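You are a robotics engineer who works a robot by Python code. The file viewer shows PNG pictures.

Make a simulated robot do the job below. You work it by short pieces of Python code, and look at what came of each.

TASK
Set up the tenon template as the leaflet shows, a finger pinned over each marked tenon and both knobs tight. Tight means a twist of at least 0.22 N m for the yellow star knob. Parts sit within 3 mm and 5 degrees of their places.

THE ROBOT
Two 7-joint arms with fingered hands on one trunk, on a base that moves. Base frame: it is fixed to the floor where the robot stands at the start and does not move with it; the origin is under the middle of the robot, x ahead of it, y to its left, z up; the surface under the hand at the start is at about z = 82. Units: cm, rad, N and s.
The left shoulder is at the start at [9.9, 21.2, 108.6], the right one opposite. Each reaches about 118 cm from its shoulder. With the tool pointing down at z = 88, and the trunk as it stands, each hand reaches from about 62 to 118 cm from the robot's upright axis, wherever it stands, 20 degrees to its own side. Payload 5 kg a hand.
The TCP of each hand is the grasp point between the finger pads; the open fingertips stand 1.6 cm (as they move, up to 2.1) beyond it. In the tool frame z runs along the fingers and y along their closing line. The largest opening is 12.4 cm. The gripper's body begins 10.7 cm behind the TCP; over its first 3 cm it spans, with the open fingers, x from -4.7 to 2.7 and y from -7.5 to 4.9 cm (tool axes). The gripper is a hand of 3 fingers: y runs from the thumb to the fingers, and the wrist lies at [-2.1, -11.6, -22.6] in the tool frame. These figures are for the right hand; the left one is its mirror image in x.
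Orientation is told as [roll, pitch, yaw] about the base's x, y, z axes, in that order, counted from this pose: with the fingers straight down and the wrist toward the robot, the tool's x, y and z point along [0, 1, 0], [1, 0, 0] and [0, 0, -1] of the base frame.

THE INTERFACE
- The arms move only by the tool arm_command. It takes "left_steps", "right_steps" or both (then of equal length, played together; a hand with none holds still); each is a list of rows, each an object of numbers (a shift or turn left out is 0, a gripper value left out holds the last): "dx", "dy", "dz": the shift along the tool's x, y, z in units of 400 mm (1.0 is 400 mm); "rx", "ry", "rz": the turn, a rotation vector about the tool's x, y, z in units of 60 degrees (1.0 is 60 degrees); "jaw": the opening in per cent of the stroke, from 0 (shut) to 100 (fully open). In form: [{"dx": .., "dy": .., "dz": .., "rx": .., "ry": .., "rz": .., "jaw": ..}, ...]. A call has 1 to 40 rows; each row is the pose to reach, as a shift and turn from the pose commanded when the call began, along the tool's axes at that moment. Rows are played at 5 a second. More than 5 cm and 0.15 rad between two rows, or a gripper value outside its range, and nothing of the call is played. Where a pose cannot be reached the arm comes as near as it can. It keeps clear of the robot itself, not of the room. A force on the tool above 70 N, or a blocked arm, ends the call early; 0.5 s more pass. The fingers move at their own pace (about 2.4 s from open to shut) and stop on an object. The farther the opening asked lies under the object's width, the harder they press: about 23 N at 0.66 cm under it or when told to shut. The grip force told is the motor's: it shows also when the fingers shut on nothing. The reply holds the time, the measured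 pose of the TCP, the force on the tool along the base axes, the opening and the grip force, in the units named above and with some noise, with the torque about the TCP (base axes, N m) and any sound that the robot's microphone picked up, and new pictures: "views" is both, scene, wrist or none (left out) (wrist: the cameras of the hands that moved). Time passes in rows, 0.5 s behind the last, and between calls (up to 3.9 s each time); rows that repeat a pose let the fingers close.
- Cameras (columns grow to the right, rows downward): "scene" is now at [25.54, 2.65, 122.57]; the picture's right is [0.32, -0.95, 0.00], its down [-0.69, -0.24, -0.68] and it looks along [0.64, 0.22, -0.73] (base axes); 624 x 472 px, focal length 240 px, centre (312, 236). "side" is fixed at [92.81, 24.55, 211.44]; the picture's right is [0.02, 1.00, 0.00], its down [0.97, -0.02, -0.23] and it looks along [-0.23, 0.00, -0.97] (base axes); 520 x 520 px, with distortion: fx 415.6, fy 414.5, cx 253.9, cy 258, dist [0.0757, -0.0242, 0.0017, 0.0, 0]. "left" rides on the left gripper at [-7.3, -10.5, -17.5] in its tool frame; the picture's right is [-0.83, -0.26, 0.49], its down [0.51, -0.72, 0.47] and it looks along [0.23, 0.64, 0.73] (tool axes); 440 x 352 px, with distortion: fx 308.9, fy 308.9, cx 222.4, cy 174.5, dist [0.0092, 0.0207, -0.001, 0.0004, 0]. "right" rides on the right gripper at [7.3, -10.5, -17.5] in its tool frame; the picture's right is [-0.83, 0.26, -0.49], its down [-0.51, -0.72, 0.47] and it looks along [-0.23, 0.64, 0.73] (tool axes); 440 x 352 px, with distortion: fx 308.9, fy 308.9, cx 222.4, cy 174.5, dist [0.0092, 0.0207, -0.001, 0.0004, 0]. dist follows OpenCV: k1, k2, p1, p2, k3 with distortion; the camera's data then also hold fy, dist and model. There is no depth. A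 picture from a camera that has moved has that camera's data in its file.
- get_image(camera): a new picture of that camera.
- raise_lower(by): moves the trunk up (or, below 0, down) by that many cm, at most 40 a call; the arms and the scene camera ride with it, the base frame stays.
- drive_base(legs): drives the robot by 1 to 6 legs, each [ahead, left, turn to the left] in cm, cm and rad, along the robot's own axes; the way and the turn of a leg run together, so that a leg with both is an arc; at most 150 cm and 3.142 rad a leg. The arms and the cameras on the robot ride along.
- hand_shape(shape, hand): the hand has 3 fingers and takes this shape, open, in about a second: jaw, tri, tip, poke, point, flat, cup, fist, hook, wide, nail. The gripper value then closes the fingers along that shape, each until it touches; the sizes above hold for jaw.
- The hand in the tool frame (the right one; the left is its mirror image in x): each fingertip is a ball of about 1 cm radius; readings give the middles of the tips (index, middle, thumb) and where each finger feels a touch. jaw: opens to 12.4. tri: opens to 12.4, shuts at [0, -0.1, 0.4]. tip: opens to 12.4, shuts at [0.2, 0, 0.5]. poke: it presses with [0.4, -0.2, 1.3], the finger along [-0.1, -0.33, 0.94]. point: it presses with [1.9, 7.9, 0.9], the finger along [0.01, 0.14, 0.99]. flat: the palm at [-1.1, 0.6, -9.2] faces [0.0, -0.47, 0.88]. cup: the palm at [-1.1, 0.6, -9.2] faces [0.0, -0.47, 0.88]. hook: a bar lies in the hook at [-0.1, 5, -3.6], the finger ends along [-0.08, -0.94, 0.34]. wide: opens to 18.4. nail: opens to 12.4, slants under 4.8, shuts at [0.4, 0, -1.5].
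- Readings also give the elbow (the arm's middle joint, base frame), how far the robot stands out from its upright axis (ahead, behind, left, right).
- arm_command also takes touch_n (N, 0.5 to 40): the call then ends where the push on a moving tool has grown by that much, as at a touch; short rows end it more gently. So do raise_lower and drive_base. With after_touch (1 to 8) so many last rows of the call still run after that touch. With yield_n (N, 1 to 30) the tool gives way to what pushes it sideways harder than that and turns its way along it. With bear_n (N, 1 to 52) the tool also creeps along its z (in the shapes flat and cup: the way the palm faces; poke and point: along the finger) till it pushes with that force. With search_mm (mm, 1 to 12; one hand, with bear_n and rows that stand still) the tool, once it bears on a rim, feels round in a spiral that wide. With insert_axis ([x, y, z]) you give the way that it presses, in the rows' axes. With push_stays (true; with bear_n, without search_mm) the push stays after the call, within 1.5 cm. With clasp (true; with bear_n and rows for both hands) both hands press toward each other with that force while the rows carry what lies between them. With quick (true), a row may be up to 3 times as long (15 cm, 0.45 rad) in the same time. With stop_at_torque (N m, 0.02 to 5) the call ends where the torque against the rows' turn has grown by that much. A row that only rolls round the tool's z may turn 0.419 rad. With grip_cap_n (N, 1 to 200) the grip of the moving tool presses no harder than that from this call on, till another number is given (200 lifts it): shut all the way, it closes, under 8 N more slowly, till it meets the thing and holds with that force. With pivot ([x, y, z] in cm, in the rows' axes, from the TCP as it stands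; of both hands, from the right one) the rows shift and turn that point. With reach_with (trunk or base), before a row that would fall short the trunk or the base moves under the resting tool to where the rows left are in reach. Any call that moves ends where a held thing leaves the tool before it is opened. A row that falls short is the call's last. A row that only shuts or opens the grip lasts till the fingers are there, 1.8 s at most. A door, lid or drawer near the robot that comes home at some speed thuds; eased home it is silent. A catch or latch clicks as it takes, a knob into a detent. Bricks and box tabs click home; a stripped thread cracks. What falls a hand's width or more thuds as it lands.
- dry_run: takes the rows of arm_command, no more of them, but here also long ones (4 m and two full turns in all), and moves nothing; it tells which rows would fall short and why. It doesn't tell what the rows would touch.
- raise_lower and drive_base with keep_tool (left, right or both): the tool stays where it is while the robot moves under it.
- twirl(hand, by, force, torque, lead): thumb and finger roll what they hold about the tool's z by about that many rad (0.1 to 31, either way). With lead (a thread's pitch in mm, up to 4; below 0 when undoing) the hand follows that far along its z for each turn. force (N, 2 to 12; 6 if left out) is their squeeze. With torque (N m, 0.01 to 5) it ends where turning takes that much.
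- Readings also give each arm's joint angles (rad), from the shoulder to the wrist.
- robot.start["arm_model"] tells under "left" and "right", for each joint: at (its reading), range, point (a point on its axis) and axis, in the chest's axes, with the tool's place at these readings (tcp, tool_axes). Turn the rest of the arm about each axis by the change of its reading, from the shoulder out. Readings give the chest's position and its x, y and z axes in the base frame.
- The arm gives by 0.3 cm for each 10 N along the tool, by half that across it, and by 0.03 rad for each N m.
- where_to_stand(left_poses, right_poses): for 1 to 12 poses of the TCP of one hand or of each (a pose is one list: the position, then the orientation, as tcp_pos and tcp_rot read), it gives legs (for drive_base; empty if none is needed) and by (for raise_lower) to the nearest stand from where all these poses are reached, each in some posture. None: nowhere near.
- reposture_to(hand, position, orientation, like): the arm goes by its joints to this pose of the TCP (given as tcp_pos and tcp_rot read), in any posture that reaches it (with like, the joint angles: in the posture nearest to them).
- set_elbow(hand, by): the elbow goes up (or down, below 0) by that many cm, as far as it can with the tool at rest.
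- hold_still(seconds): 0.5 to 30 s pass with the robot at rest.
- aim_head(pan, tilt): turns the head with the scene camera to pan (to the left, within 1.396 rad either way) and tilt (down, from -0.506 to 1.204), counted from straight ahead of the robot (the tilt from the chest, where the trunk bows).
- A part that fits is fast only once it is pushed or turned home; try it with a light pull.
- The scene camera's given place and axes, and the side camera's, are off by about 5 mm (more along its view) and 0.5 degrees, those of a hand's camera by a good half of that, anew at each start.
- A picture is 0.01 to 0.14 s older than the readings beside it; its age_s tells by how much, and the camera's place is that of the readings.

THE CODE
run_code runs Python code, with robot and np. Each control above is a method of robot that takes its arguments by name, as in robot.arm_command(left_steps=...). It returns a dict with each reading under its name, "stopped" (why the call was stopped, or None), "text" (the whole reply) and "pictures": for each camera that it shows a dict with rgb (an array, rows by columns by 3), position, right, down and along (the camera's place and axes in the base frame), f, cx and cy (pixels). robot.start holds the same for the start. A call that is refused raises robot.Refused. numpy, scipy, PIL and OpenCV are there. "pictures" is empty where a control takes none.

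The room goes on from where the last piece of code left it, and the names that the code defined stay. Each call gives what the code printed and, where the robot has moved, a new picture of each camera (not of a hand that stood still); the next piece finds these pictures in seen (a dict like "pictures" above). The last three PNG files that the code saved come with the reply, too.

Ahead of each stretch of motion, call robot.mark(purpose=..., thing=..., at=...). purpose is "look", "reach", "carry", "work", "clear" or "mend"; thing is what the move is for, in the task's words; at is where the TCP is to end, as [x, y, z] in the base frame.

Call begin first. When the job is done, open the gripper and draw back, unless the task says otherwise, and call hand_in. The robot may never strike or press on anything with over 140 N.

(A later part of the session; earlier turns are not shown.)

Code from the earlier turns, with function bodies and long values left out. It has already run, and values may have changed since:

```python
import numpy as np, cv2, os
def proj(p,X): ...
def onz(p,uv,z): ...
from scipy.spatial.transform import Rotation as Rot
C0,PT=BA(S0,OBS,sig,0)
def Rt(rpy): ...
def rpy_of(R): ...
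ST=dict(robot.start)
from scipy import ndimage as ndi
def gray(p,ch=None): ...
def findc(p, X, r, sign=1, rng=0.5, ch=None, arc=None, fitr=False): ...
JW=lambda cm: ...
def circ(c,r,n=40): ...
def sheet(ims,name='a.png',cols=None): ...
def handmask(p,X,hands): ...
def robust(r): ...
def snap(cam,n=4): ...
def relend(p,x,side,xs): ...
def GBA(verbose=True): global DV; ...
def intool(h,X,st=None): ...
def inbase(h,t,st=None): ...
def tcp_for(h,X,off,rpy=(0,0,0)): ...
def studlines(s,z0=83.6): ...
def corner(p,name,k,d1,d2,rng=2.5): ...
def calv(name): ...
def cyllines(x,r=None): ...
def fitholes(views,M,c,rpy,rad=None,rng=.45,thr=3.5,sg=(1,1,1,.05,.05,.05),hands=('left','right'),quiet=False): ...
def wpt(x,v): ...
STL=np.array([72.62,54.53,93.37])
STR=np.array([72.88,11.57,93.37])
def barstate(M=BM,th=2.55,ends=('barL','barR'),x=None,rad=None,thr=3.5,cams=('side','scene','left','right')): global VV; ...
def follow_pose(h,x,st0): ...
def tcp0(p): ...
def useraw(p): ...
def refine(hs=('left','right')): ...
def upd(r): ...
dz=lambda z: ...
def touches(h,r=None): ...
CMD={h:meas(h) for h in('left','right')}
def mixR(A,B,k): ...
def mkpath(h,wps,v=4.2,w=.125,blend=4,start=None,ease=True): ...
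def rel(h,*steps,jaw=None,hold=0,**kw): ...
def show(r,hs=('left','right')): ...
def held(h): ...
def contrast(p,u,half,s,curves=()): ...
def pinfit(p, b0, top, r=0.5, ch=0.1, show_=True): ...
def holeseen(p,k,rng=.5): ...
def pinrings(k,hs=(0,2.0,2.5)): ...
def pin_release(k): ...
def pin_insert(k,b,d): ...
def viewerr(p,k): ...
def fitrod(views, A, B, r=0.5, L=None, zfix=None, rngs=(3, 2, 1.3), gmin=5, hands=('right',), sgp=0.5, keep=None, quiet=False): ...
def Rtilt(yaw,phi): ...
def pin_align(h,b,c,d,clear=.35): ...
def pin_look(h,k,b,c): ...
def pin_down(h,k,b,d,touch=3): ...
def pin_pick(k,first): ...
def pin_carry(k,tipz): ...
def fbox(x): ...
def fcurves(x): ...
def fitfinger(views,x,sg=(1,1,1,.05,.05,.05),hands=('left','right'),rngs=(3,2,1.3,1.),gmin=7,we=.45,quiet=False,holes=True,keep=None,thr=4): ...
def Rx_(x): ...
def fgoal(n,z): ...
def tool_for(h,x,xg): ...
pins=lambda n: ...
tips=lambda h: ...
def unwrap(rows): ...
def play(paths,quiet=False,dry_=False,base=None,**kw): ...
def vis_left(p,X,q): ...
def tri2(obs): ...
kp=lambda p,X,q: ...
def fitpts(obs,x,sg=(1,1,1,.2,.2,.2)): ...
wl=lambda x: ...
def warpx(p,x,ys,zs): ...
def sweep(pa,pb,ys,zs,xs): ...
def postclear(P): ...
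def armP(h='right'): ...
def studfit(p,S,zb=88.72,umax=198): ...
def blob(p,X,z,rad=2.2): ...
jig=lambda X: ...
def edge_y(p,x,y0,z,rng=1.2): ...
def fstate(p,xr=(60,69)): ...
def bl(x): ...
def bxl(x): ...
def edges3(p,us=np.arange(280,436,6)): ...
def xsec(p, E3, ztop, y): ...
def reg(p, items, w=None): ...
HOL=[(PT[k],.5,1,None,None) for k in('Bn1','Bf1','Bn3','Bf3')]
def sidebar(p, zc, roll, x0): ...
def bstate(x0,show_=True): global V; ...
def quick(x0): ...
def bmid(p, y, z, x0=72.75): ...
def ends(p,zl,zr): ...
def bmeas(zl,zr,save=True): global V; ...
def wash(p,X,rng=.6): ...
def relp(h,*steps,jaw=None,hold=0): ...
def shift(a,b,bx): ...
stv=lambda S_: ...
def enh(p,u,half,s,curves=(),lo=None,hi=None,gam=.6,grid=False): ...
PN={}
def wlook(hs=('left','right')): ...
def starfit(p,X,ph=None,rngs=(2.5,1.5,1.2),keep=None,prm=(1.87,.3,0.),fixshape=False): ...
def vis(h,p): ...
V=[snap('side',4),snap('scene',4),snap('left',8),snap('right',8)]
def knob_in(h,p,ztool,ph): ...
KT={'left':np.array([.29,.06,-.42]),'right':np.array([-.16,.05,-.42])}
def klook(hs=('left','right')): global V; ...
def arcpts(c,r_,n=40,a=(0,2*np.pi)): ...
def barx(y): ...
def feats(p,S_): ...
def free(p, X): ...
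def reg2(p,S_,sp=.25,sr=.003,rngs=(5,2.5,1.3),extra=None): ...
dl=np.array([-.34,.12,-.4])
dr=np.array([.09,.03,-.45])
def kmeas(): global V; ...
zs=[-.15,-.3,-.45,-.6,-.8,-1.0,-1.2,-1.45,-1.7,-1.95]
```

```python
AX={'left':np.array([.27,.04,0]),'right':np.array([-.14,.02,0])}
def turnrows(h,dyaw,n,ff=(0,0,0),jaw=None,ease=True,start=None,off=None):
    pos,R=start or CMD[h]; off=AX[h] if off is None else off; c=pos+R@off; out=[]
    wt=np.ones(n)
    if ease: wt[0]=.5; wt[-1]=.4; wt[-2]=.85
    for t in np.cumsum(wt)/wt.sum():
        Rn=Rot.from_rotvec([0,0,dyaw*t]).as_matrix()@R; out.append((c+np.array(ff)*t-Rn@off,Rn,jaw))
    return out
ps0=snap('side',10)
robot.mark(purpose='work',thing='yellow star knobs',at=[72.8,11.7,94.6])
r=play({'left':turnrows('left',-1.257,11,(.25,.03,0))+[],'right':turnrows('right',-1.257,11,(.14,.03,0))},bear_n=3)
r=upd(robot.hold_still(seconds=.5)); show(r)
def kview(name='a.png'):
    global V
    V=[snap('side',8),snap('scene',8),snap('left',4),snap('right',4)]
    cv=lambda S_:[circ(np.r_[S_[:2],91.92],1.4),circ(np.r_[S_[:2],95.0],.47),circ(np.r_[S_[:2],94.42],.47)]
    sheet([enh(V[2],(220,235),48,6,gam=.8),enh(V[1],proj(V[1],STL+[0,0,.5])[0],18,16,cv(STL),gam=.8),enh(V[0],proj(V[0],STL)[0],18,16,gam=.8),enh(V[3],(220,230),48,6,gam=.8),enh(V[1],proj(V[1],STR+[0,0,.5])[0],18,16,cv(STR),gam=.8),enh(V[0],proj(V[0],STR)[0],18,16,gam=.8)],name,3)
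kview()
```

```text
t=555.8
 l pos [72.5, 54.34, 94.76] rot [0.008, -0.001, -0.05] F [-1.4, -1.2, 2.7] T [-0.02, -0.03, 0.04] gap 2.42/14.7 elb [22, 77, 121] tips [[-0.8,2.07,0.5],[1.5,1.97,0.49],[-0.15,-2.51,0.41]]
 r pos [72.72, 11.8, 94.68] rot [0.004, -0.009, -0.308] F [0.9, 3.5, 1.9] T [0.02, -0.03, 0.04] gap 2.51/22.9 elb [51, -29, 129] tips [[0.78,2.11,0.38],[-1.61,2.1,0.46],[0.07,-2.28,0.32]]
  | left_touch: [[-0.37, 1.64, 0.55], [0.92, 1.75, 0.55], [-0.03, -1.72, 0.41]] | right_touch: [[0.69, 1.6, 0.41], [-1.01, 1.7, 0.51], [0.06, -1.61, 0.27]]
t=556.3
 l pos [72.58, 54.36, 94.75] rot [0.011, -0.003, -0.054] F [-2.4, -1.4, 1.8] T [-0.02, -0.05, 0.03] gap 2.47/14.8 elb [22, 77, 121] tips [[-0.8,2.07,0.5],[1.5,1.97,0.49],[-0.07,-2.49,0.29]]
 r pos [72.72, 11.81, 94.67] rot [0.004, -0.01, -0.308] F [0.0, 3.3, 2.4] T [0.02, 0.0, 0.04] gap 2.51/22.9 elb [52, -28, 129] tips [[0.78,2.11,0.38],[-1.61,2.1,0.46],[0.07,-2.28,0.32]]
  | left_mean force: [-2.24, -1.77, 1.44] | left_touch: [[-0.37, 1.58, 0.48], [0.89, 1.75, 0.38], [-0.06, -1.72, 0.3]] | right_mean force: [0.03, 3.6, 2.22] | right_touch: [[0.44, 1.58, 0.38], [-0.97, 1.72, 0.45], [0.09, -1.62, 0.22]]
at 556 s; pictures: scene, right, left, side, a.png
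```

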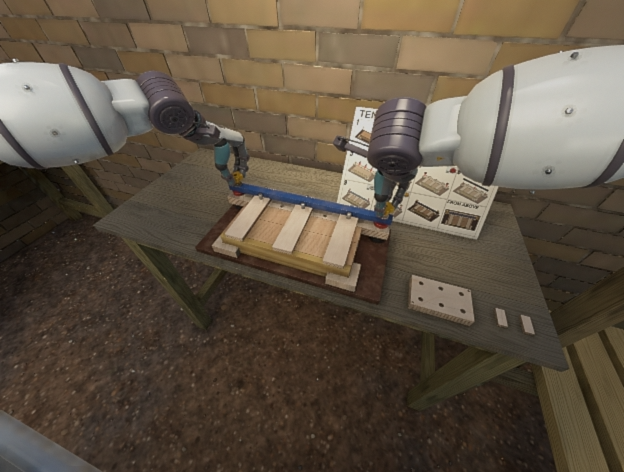

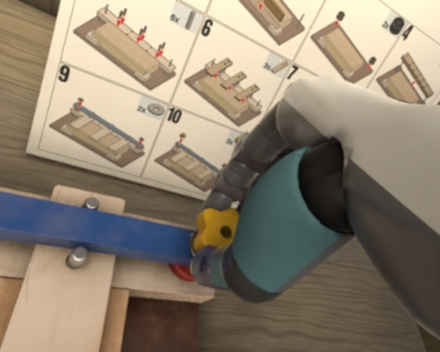

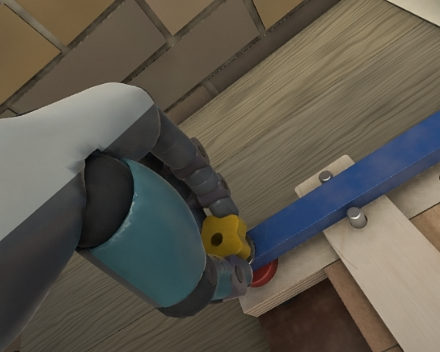

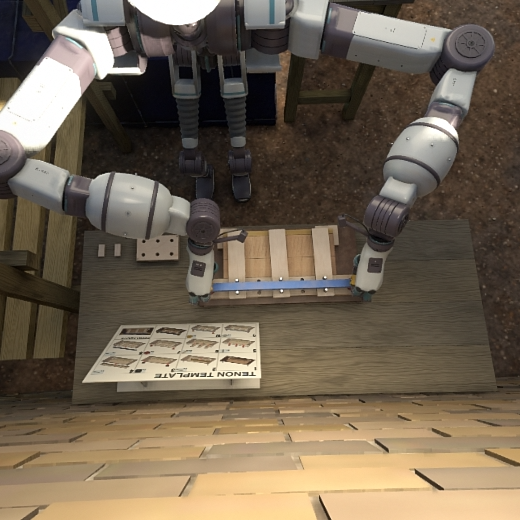

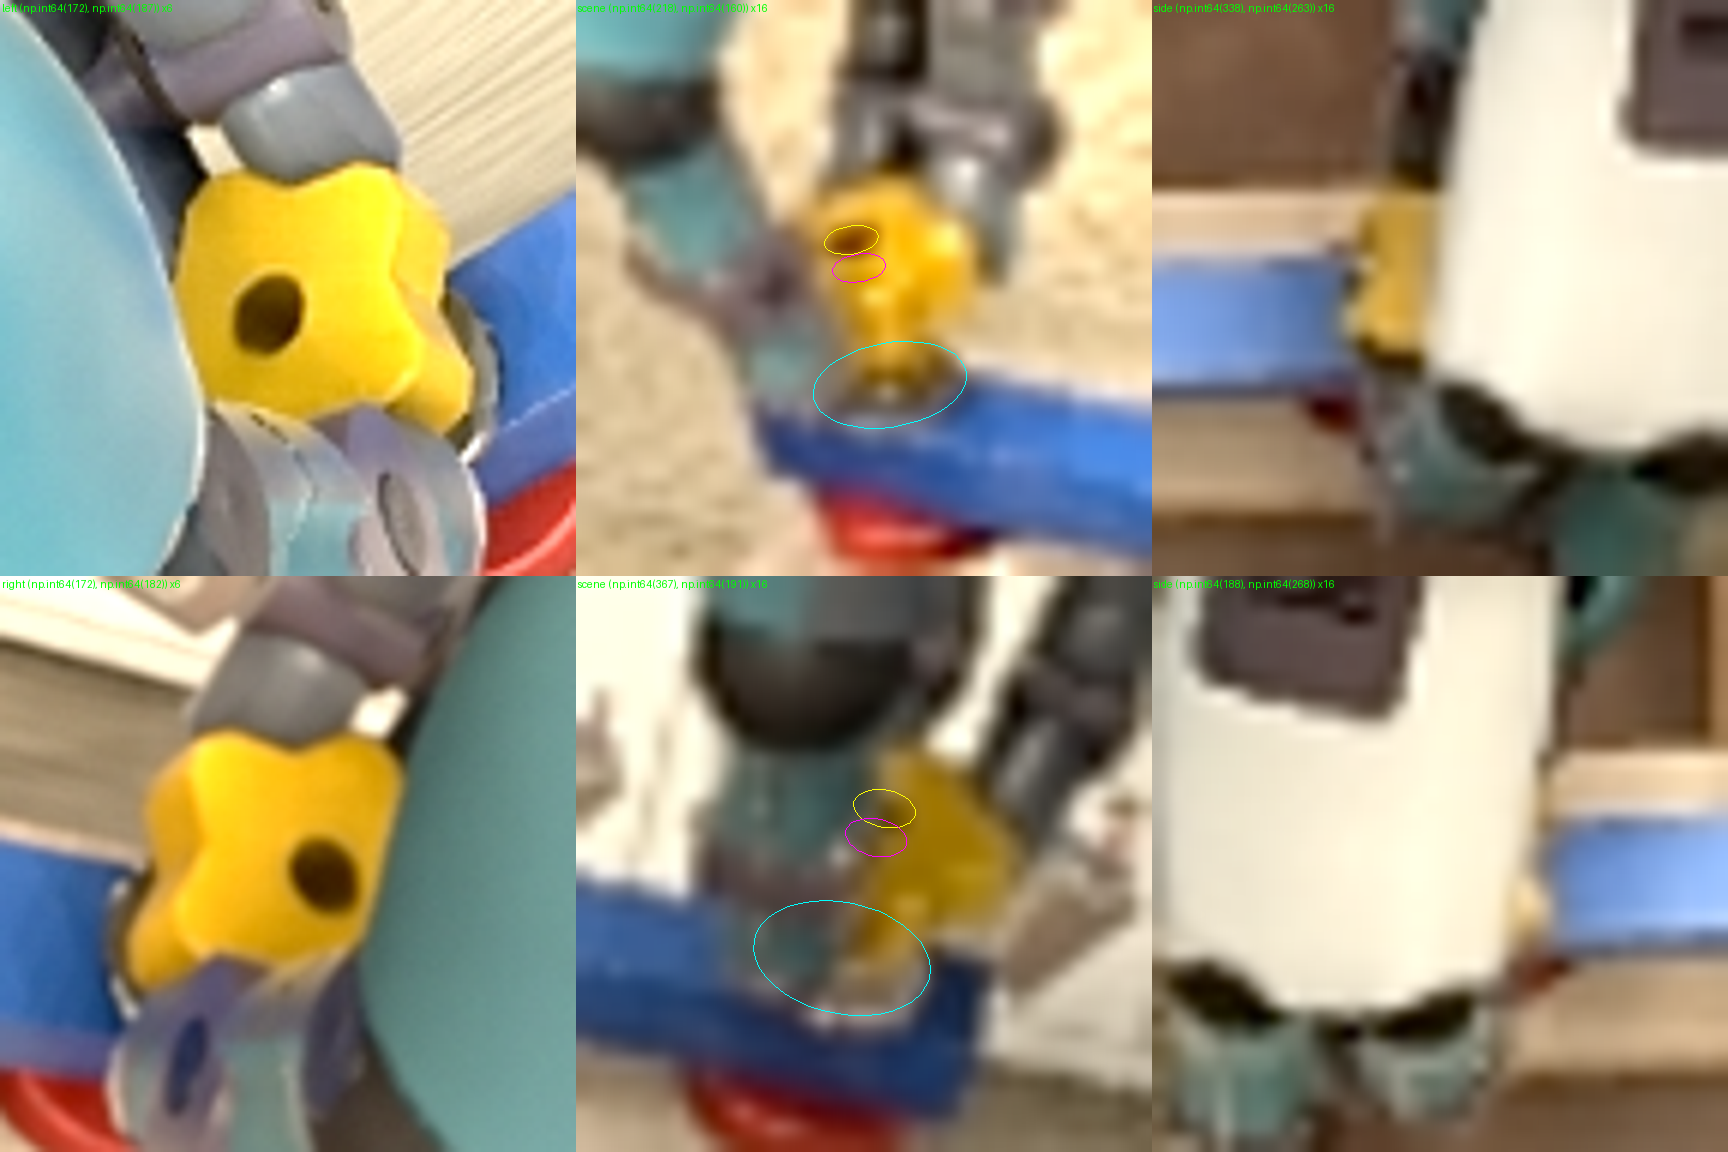

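```python
print(CMD['left'][0],CMD['right'][0])
r=play({'left':turnrows('left',-1.257,11,(-.03,-.15,0)),'right':turnrows('right',-1.257,11,(0,.08,0))},bear_n=3)
r=upd(robot.hold_still(seconds=.5)); show(r)
print(postclear(armP()))
kview()
```

```text
[72.53 54.35 94.68] [72.71 11.75 94.62]
t=559.0
 l pos [72.39, 54.37, 94.67] rot [0.008, -0.007, -1.311] F [-4.5, -0.6, 2.7] T [-0.03, 0.03, 0.07] gap 2.42/15.1 elb [28, 75, 119] tips [[-0.8,2.07,0.5],[1.45,2.15,0.46],[0.01,-2.46,0.27]]
 r pos [73.02, 11.77, 94.65] rot [0.007, -0.011, -1.572] F [3.6, -1.6, 1.0] T [0.0, 0.0, 0.0] gap 2.49/23.4 elb [55, -18, 124] tips [[0.79,2.07,0.47],[-1.61,2.1,0.46],[0.1,-2.38,0.29]]
  | left_touch: [[-0.48, 1.58, 0.41], [0.91, 1.71, 0.51], [0.11, -1.64, 0.49]] | right_touch: [[0.52, 1.59, 0.47], [-0.95, 1.67, 0.43], [0.15, -1.65, 0.4]]
t=559.5
 l pos [72.39, 54.37, 94.67] rot [0.008, -0.006, -1.311] F [-3.3, -0.1, 1.7] T [0.0, 0.03, 0.03] gap 2.42/15.2 elb [28, 75, 119] tips [[-0.8,2.07,0.5],[1.45,2.15,0.46],[0.01,-2.46,0.27]]
 r pos [73.02, 11.77, 94.64] rot [0.007, -0.011, -1.572] F [2.4, -1.0, 1.2] T [-0.01, 0.0, 0.03] gap 2.49/23.0 elb [55, -18, 124] tips [[0.79,2.07,0.47],[-1.61,2.1,0.46],[0.1,-2.38,0.29]]
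  | left_mean force: [-3.64, -0.23, 2.53] | left_touch: [[-0.45, 1.61, 0.54], [0.93, 1.75, 0.53], [0.04, -1.67, 0.43]] | right_mean force: [3.31, -0.8, 1.52] | right_touch: [[0.54, 1.61, 0.32], [-0.98, 1.71, 0.39], [0.11, -1.62, 0.34]]
18.671332282632186
at 560 s; pictures: scene, right, left, side, a.png
```

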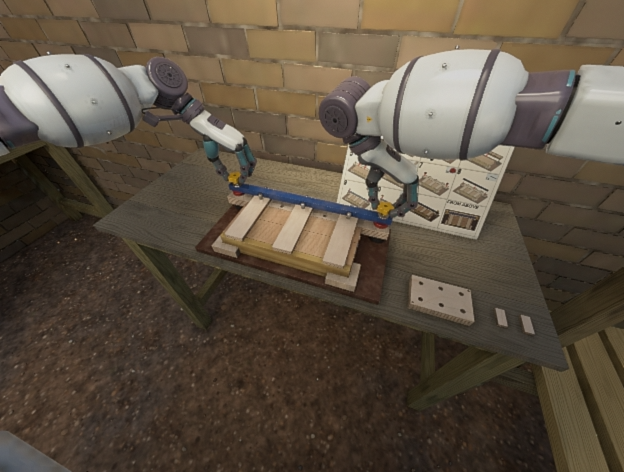

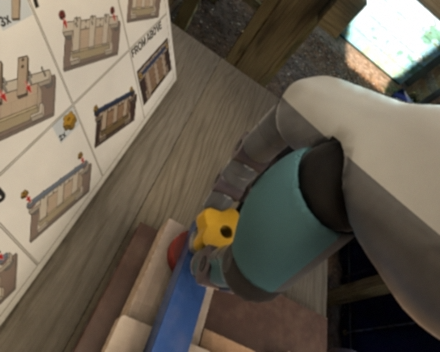

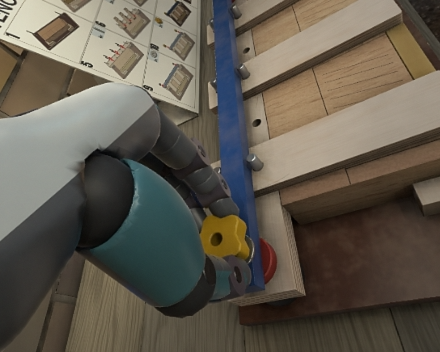

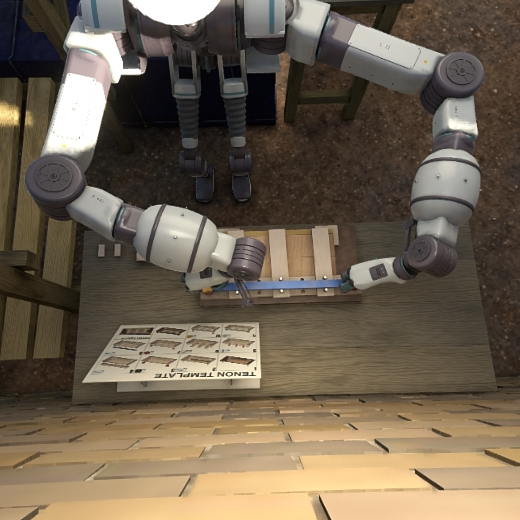

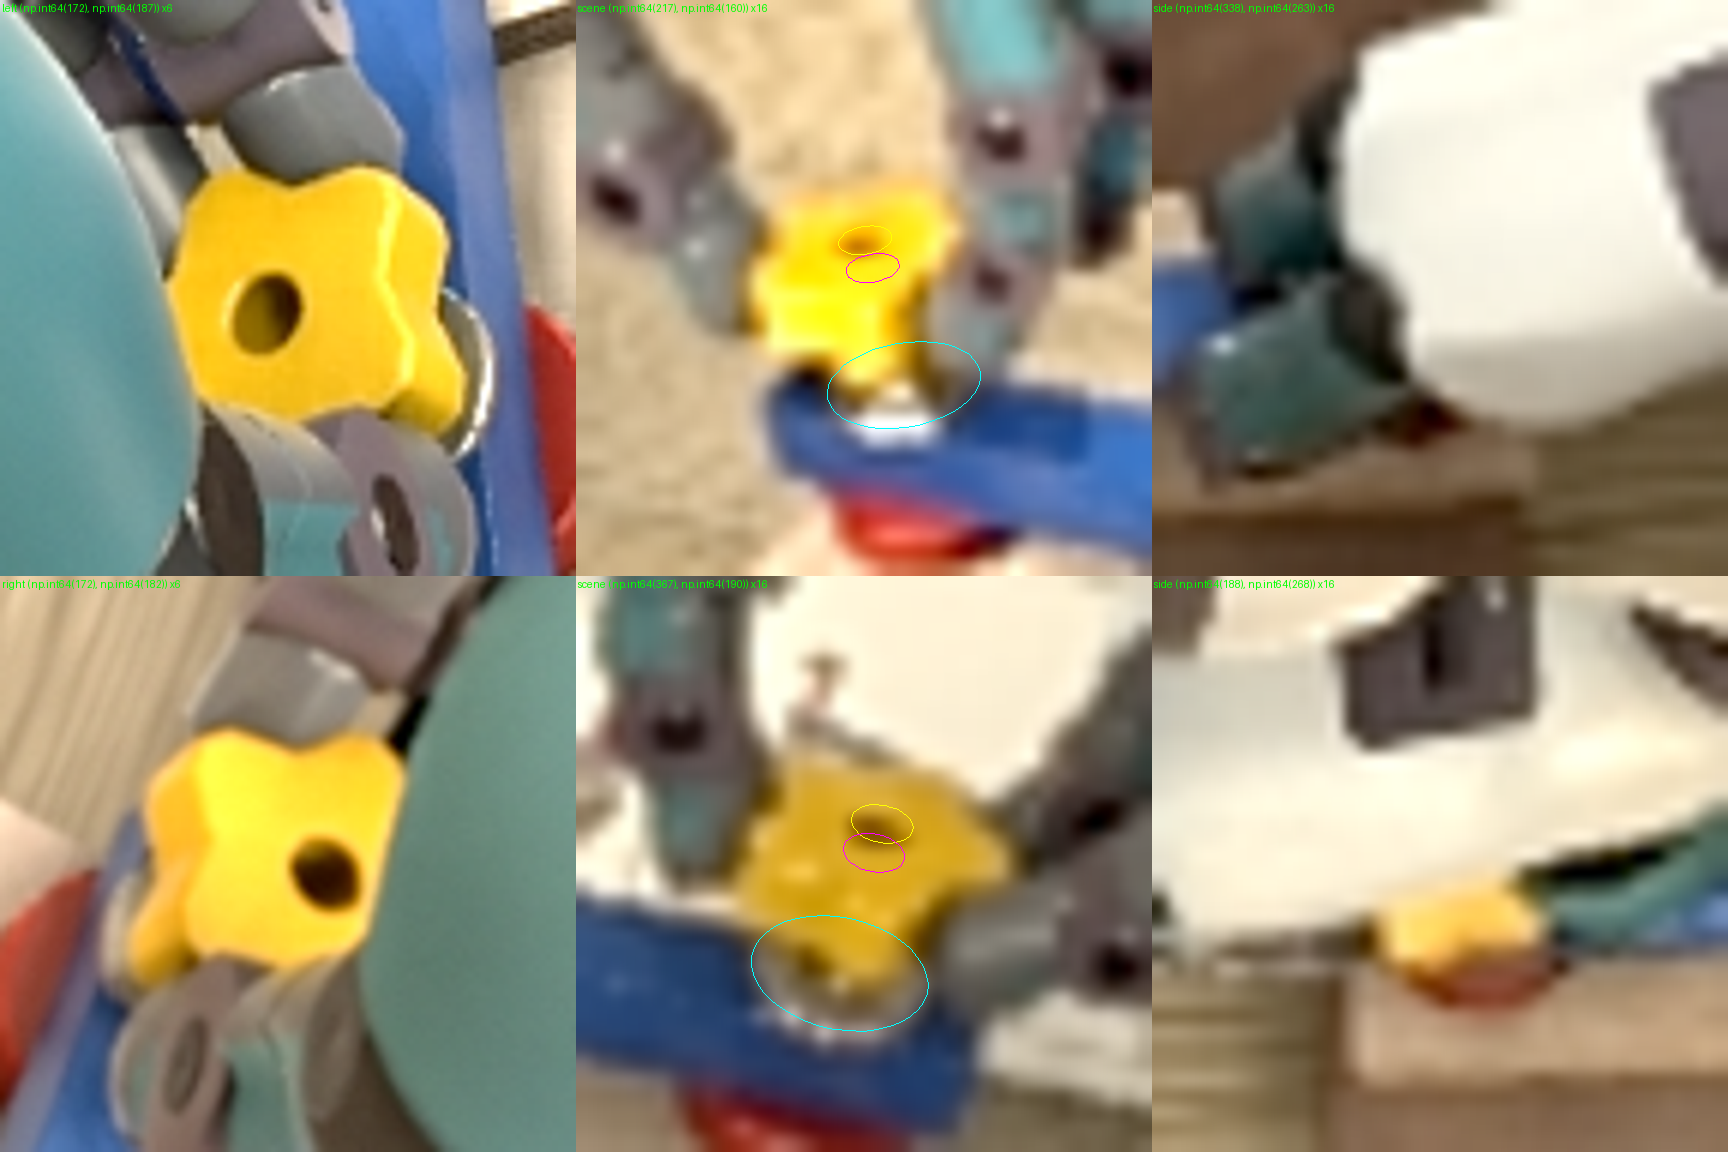

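```python
Y0={'left':1.2,'right':.95}; SW=4*np.pi/5
AXY={'left':np.array([[-1.313,72.57,54.40],[-.05,72.56,54.57],[1.2,72.41,54.45]]),'right':np.array([[-1.563,72.96,11.73],[-.31,72.72,11.76],[.95,72.76,11.56]])}
HZ={'left':94.62,'right':94.58}
from scipy.interpolate import interp1d
def kpose(h,yaw,z,jaw=None):
    a=AXY[h]; c=np.r_[[np.polyval(np.polyfit(a[:,0],a[:,k],2),yaw) for k in(1,2)],z]; R=Rt((0,0,yaw)); return (c-R@AX[h],R,jaw)
def prof(n):
    wt=np.ones(n); wt[0]=.4; wt[1]=.8; wt[-1]=.35; wt[-2]=.75; return np.cumsum(wt)/wt.sum()
def back(hs,to=None,n=11,op=5.4):
    P_={}
    for h in hs:
        y1=rpy_of(CMD[h][1])[2]; y0=(to or Y0)[h]; z1=CMD[h][0][2]; j=JW(op)
        P_[h]=[(CMD[h][0],CMD[h][1],j)]+[kpose(h,y1+(y0-y1)*t,z1+(HZ[h]-z1)*t,j) for t in prof(n)]
    return play(P_,quick=True,quiet=True)
def kz(h,save=None):
    S_=STL if h=='left' else STR; p=snap(h,6)
    if h=='right':
        import io,contextlib
        with contextlib.redirect_stdout(io.StringIO()): q=reg2(p,S_)
    else:
        pin=findc(p,PN['f4']-[.25,0,0],.36,sign=-1,rng=.6)[0]-PN['f4']; q=dict(p); q['position']=p['position']-pin
    X=np.r_[S_[:2],KZ[h]]; c,uv,s,_=findc(q,X,.47,rng=.6); d=c-q['position']; dh=d[:2]/d[2]; t=((S_-c)[:2]@dh)/(dh@dh); P_=c+d/d[2]*t
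    hh=np.r_[P_[:2],P_[2]]
    g=ndi.spline_filter(gray(q,(1,.5,-1.5)),3); th=np.linspace(0,2*np.pi,120,endpoint=False)
    yaw=ST[h+'_tcp_rot'][2]
    import io,contextlib
    with contextlib.redirect_stdout(io.StringIO()):
        v,cv=starfit(q,hh,ph=yaw+PH[h],rngs=(4,2.5,1.5),prm=(1.818,.262,0.007),fixshape=True,keep=lambda P2,T:((np.c_[T[:,1],-T[:,0]]@(P2[0]-q['position'])[:2])>0)&handmask(p,P2,(h,)))
    print(h,'top z %.3f'%P_[2],'side off %.2f'%np.cross(dh/np.linalg.norm(dh),(P_-S_)[:2]),'in tool',intool(h,P_-q['position']+p['position']).round(2),'phase %.2f'%(v[2]-yaw-PH[h]),'s %.1f'%s)
    return P_[2],enh(q,uv,48,9,[cv,circ(hh,.47)],gam=.8)
KZ={'left':95.0,'right':95.0}; PH={'left':.11,'right':-.09}
r=back(('left','right')); show(r)
o=[kz(h) for h in('left','right')]; sheet([a[1] for a in o],'a.png')
```

```text
t=564.2
 l pos [72.57, 54.28, 94.61] rot [-0.002, -0.005, 1.201] F [-0.4, 0.6, 0.8] T [-0.01, 0.01, 0.0] gap 5.41/0.1 elb [33, 73, 121] tips [[-0.86,3.77,0.52],[1.5,3.75,0.47],[-0.02,-3.79,0.49]]
 r pos [72.58, 11.49, 94.53] rot [0.004, 0.003, 0.958] F [1.2, -0.2, 0.5] T [0.0, 0.01, 0.01] gap 5.42/0.1 elb [47, -36, 129] tips [[0.79,3.71,0.52],[-1.56,3.75,0.53],[-0.01,-3.8,0.38]]
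left top z 95.024 side off 0.04 in tool [ 0.31  0.17 -0.41] phase -0.01 s 4.8
right top z 94.692 side off 0.04 in tool [-0.24  0.32 -0.17] phase -0.01 s 4.3
at 564 s; pictures: scene, right, left, side, a.png
```

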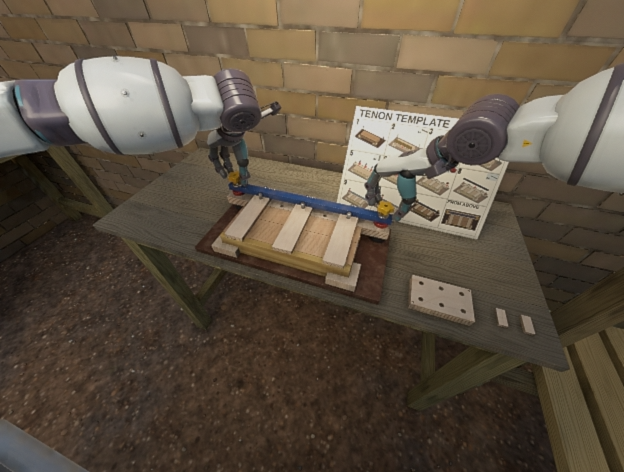

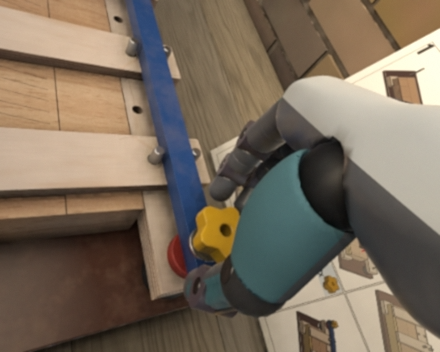

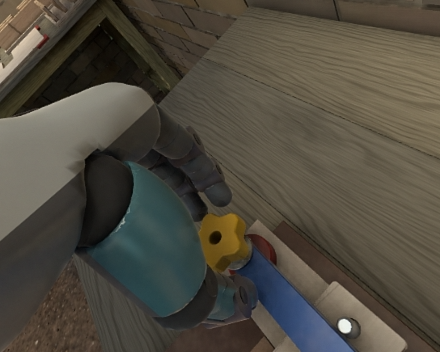

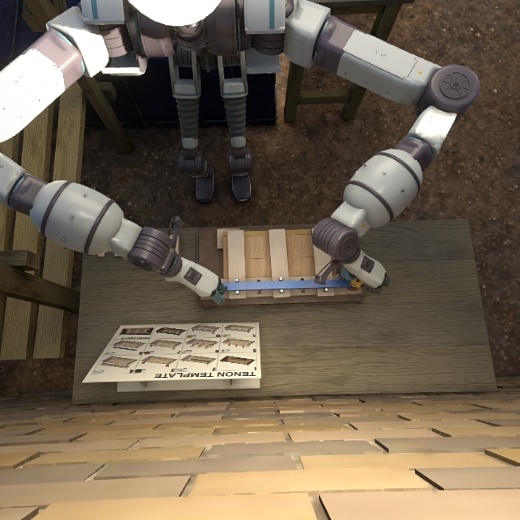

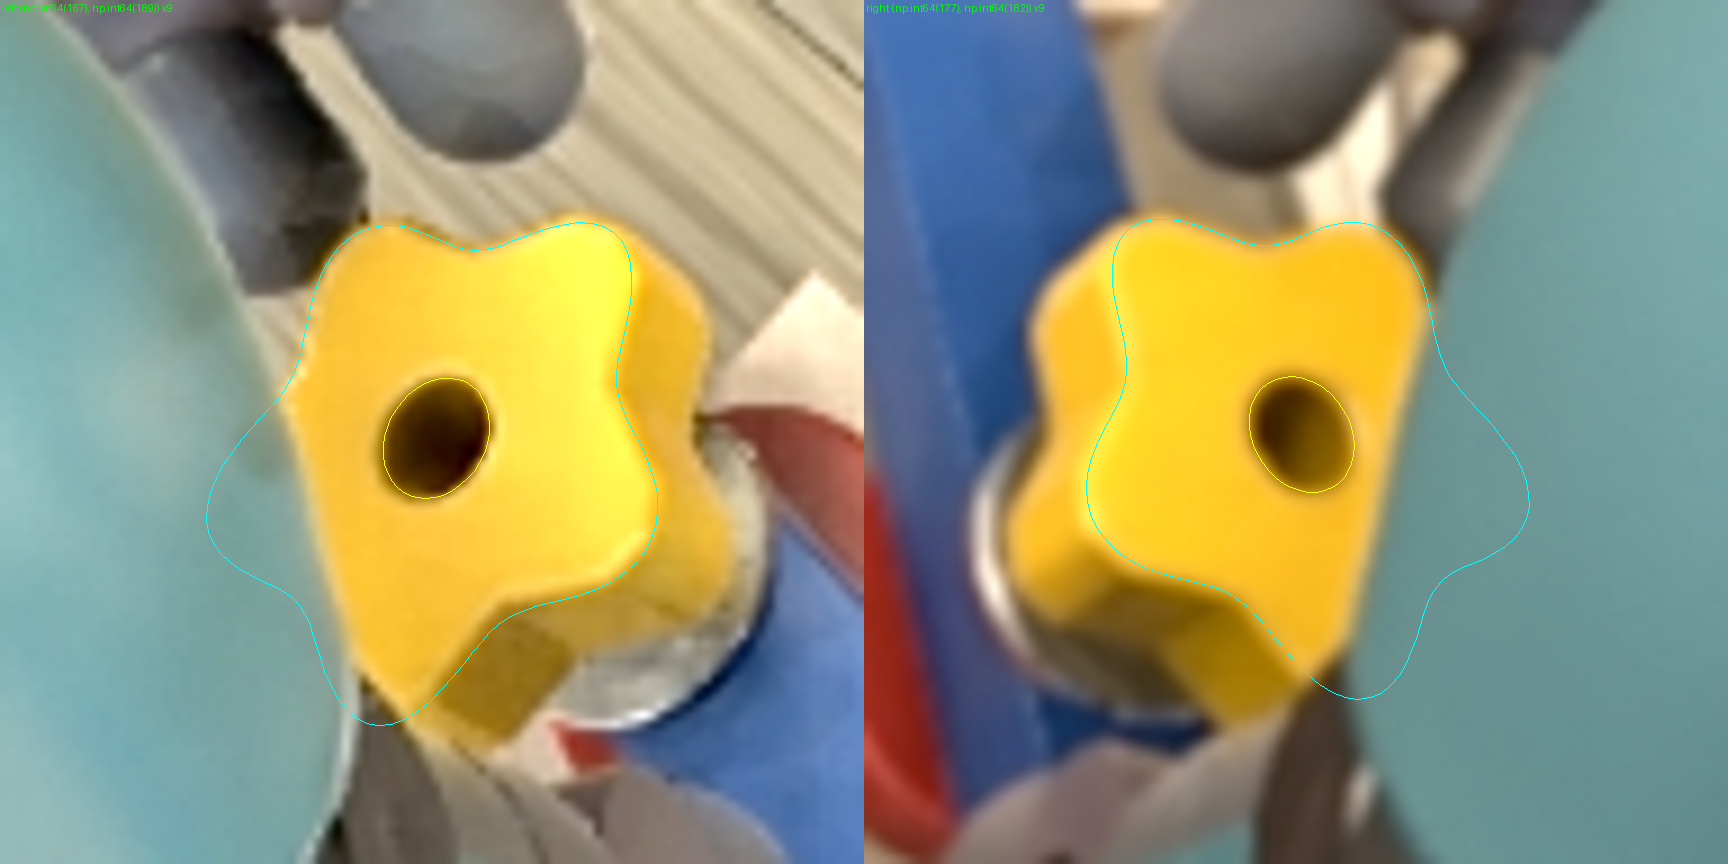

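```python
def stroke(hs,n=20,sw=SW,feed=.06,tq=.12,cap=10,quick=False,shut=True):
    if shut: r=play({h:[(CMD[h][0],CMD[h][1],0)] for h in hs},grip_cap_n=cap,quiet=True)
    P_={}
    for h in hs:
        y1=rpy_of(CMD[h][1])[2]; z1=CMD[h][0][2]; p0=kpose(h,y1,z1); d=CMD[h][0]-p0[0]
        P_[h]=[]
        for t in prof(n):
            q=kpose(h,y1-sw*t,z1-feed*t,0); P_[h].append((q[0]+d*max(0,1-4*t),q[1],0))
    kw=dict(quick=True) if quick else {}
    r=play(P_,stop_at_torque=tq,quiet=True,**kw)
    print('t',r['clock'],'STOP' if r['stopped'] else '',r['stopped'] or '',r.get('heard') or '')
    for h in hs: print('  ',h,np.round(ST[h+'_tcp_pos'],2).tolist(),'yaw',round(ST[h+'_tcp_rot'][2],3),'F',r[h+'_contact_force'],'T',r[h+'_ft_torque'],'gap',r[h+'_finger_gap'],r[h+'_grip_force'],'z',[None if t is None else float(t[2]) for t in touches(h)])
    return r
both=('left','right')
r=stroke(both)
if not r['stopped']:
    for h in both: HZ[h]-=.06
    r=back(both); o=[kz(h) for h in both]; sheet([a[1] for a in o],'a.png')
```

```text
t 570.7   
   left [72.31, 54.44, 94.5] yaw -1.313 F [0.1, 1.7, 1.8] T [-0.02, 0.0, 0.04] gap 2.6 10.4 z [0.52, 0.44, 0.33]
   right [72.99, 11.67, 94.34] yaw -1.554 F [-6.3, -1.9, 0.6] T [-0.04, 0.04, 0.03] gap 2.71 10.1 z [0.44, 0.54, 0.32]
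left top z 94.977 side off 0.04 in tool [ 0.22  0.25 -0.38] phase -0.02 s 4.7
right top z 94.612 side off 0.02 in tool [-0.23  0.18 -0.26] phase -0.01 s 4.2
at 576 s; pictures: scene, side, a.png
```

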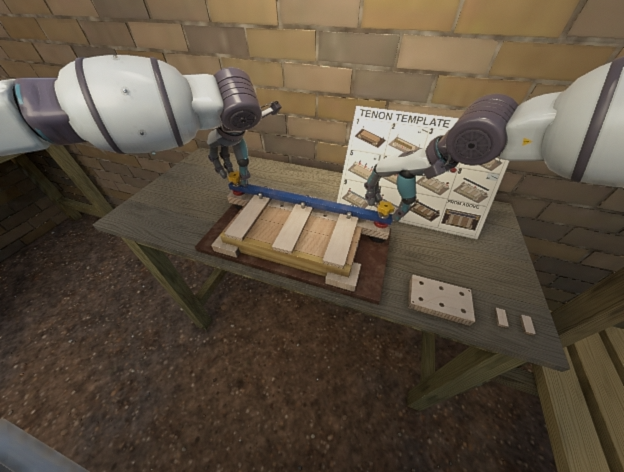

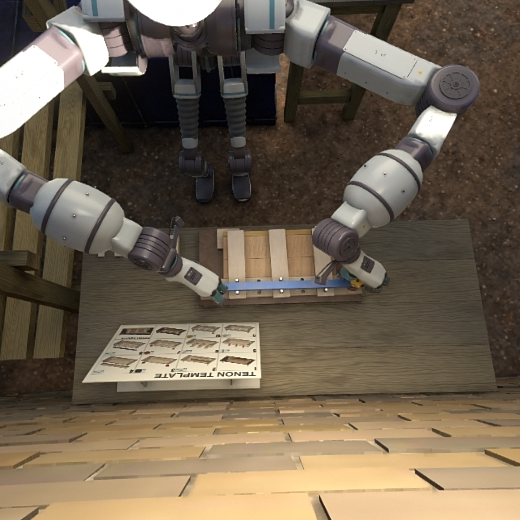

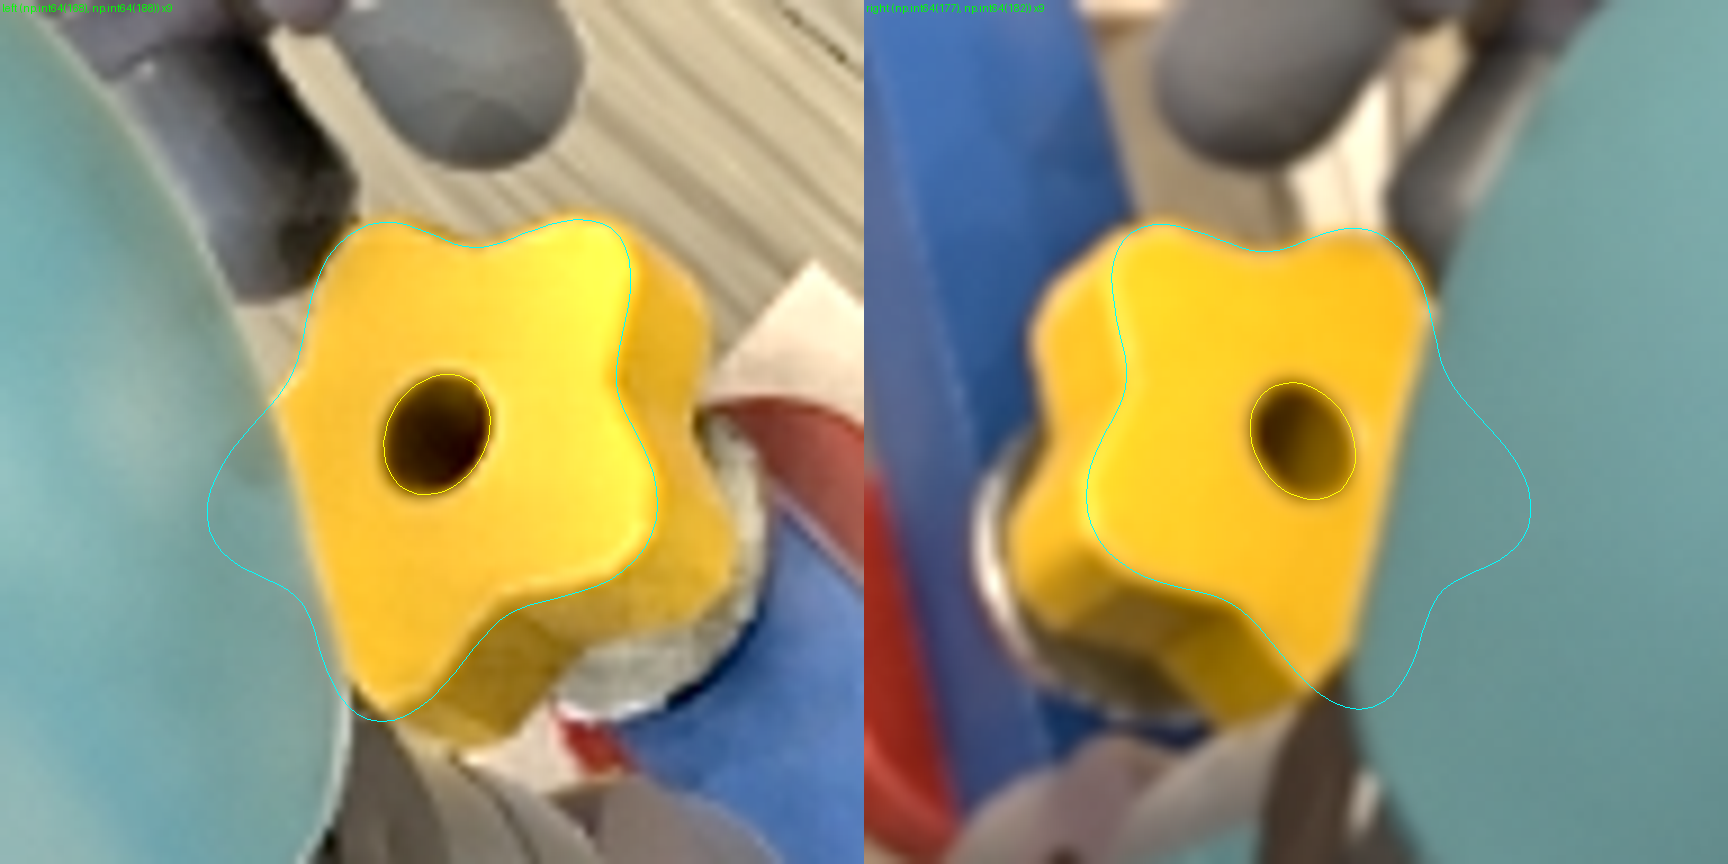

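```python
AXY['right'][0,1]=72.92; AXY['left'][0,2]=54.42
def stroke(hs,n=13,sw=SW,feed=.055,tq=.12,cap=10,quick=True,pre=3):
    P_={}
    for h in hs:
        y1=rpy_of(CMD[h][1])[2]; z1=CMD[h][0][2]; p0=kpose(h,y1,z1); d=CMD[h][0]-p0[0]; P_[h]=[]
        for t in np.r_[np.arange(1,pre+1)*.004,.004*pre+(1-.004*pre)*prof(n)]:
            q=kpose(h,y1-sw*t,z1-feed*t,0); P_[h].append((q[0]+d*max(0,1-4*t),q[1],0))
    kw=dict(quick=True) if quick else {}
    r=play(P_,stop_at_torque=tq,grip_cap_n=cap,quiet=True,**kw)
    print('t',r['clock'],'STOP' if r['stopped'] else '',r['stopped'] or '',r.get('heard') or '')
    for h in hs: print('  ',h,np.round(ST[h+'_tcp_pos'],2).tolist(),'yaw',round(ST[h+'_tcp_rot'][2],3),'F',r[h+'_contact_force'],'T',r[h+'_ft_torque'],'gap',r[h+'_finger_gap'],r[h+'_grip_force'],'z',[None if t is None else float(t[2]) for t in touches(h)])
    return r
def back(hs,to=None,n=10,op=5.4,pre=3):
    P_={}
    for h in hs:
        y1=rpy_of(CMD[h][1])[2]; y0=(to or Y0)[h]; z1=CMD[h][0][2]; j=JW(op)
        P_[h]=[kpose(h,y1+(y0-y1)*t,z1+(HZ[h]-z1)*t,j) for t in np.r_[np.arange(1,pre+1)*.004,.004*pre+(1-.004*pre)*prof(n)]]
    return play(P_,quick=True,quiet=True)
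for i in range(3):
    r=stroke(both)
    if r['stopped']: break
    for h in both: HZ[h]-=.055
    r=back(both); o=[kz(h) for h in both]
    for h,a in zip(both,o): KZ[h]=a[0]
sheet([a[1] for a in o],'a.png')
p=snap('side',10); print('jig shift px',shift(ps0,p,(215,232,330,275)))
```

```text
t 579.5   
   left [72.3, 54.4, 94.49] yaw -1.314 F [-2.8, 0.3, 0.2] T [0.0, 0.0, 0.06] gap 2.87 10.0 z [0.56, 0.4, 0.23]
   right [73.09, 11.79, 94.37] yaw -1.562 F [0.9, -2.1, 1.4] T [-0.02, 0.02, 0.02] gap 2.78 10.4 z [0.47, 0.42, 0.33]
left top z 94.959 side off 0.03 in tool [ 0.31  0.24 -0.57] phase 0.08 s 4.7
right top z 94.570 side off 0.03 in tool [-0.14  0.3  -0.25] phase 0.09 s 4.3
t 587.5   
   left [72.35, 54.36, 94.44] yaw -1.313 F [0.4, -0.4, 0.8] T [-0.02, -0.02, 0.03] gap 3.09 6.8 z [0.38, 0.49, 0.31]
   right [73.08, 11.74, 94.28] yaw -1.558 F [0.0, 0.0, -1.0] T [0.02, 0.04, 0.02] gap 2.95 7.1 z [0.4, 0.56, 0.34]
left top z 94.731 side off 0.04 in tool [ 0.29  0.2  -0.47] phase 0.13 s 4.8
right top z 94.513 side off 0.02 in tool [-0.27  0.27 -0.14] phase 0.17 s 4.3
t 594.5   
   left [72.34, 54.32, 94.34] yaw -1.31 F [-0.1, -2.3, 0.7] T [-0.07, -0.01, 0.05] gap 2.66 10.5 z [0.48, 0.47, 0.26]
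   right [73.0, 11.78, 94.36] yaw -1.563 F [-3.5, -3.0, 0.4] T [-0.03, 0.02, 0.03] gap 2.69 9.9 z [0.48, 0.69, 0.3]
left top z 94.848 side off 0.03 in tool [ 0.24  0.03 -0.36] phase 0.08 s 4.6
right top z 94.495 side off 0.02 in tool [-0.23  0.08 -0.05] phase 0.10 s 4.3
jig shift px [0.18 0.29]
at 598 s; pictures: scene, side, a.png
```

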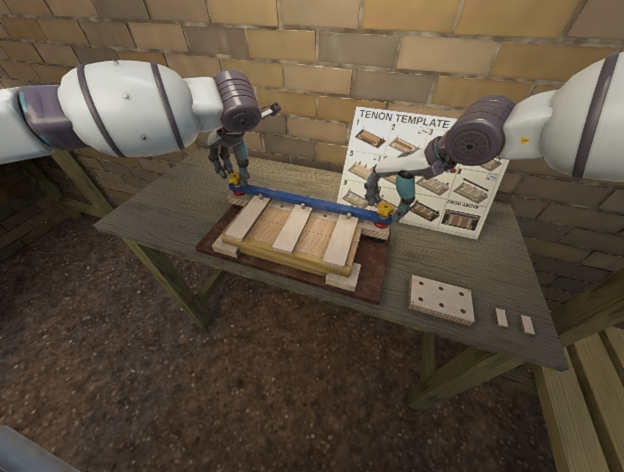

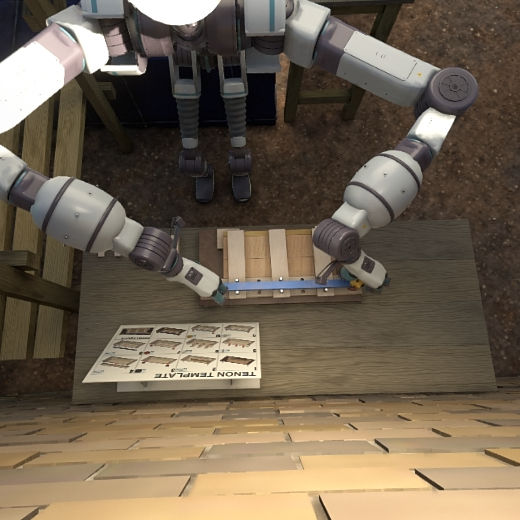

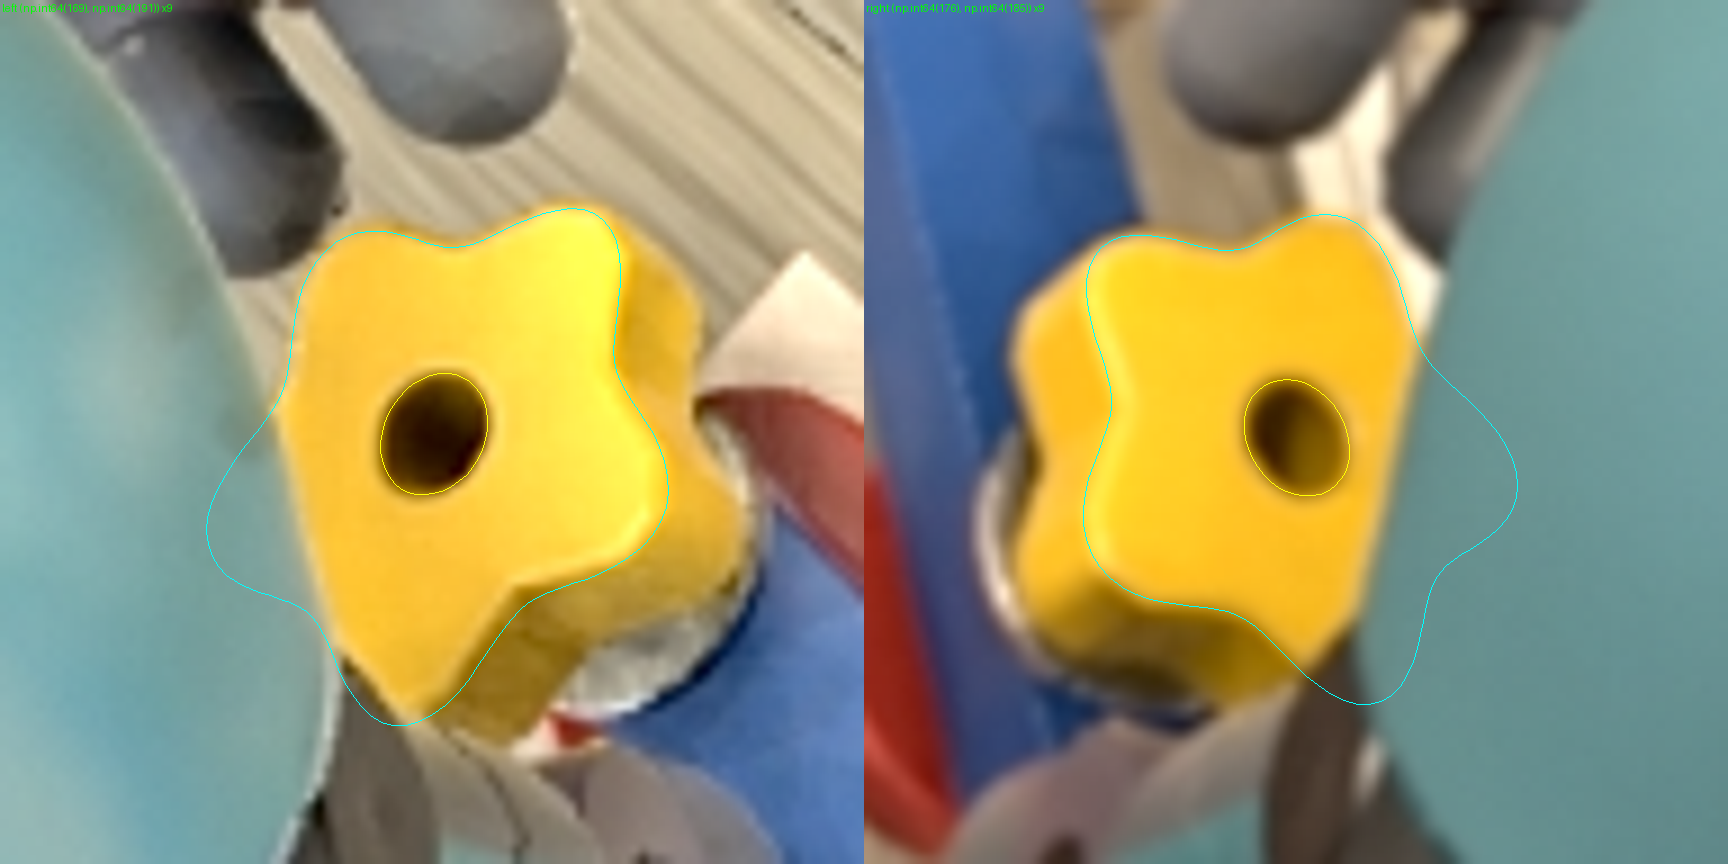

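```python
HZ['right']-=.1
for i in range(3):
    r=stroke(both,n=19,quick=False,pre=4)
    if r['stopped']: break
    for h in both: HZ[h]-=.05
    r=back(both,pre=4); o=[kz(h) for h in both]
    for h,a in zip(both,o): KZ[h]=a[0]
kview()
p=V[0]; print([np.round(findc(p,PT[k],.5,rng=.4)[0][:2]-findc(ps0,PT[k],.5,rng=.4)[0][:2],2).tolist() for k in('Bn1','Bf1','Bn3','Bf3')])
```

```text
t 602.9   
   left [72.34, 54.36, 94.42] yaw -1.314 F [-1.7, -0.6, 0.0] T [0.01, 0.02, 0.04] gap 2.77 10.0 z [0.47, 0.43, 0.24]
   right [73.08, 11.64, 94.28] yaw -1.561 F [-2.4, -3.7, 0.3] T [-0.04, 0.02, 0.06] gap 2.75 10.1 z [0.52, 0.56, 0.37]
left top z 94.839 side off -0.01 in tool [ 0.39  0.26 -0.55] phase 0.05 s 4.7
right top z 94.415 side off 0.02 in tool [-0.2   0.17 -0.35] phase 0.09 s 4.3
t 611.3   
   left [72.37, 54.43, 94.28] yaw -1.313 F [-1.2, -2.3, 0.2] T [-0.03, -0.01, 0.02] gap 2.45 10.2 z [0.5, 0.57, 0.28]
   right [72.99, 11.73, 94.1] yaw -1.563 F [0.5, -2.7, 0.8] T [-0.01, 0.03, 0.02] gap 2.82 9.8 z [0.39, 0.52, 0.34]
left top z 94.752 side off 0.05 in tool [ 0.21  0.13 -0.4 ] phase 0.01 s 4.9
right top z 94.384 side off 0.01 in tool [-0.21  0.17 -0.2 ] phase 0.04 s 4.3
t 620.0   
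   left [72.35, 54.43, 94.32] yaw -1.31 F [1.1, 0.0, 0.1] T [0.0, -0.03, 0.03] gap 2.65 7.0 z [0.53, 0.39, 0.38]
   right [72.98, 11.75, 94.15] yaw -1.567 F [-0.9, -2.9, -0.5] T [0.03, 0.0, 0.0] gap 2.71 10.3 z [0.43, 0.46, 0.3]
left top z 94.733 side off 0.05 in tool [ 0.2   0.16 -0.52] phase 0.01 s 4.8
right top z 94.337 side off 0.00 in tool [-0.31  0.3  -0.27] phase 0.06 s 4.4
[[-0.0, -0.0], [0.08, -0.01], [-0.0, 0.01], [0.0, -0.01]]
at 624 s; pictures: scene, right, left, side, a.png
```

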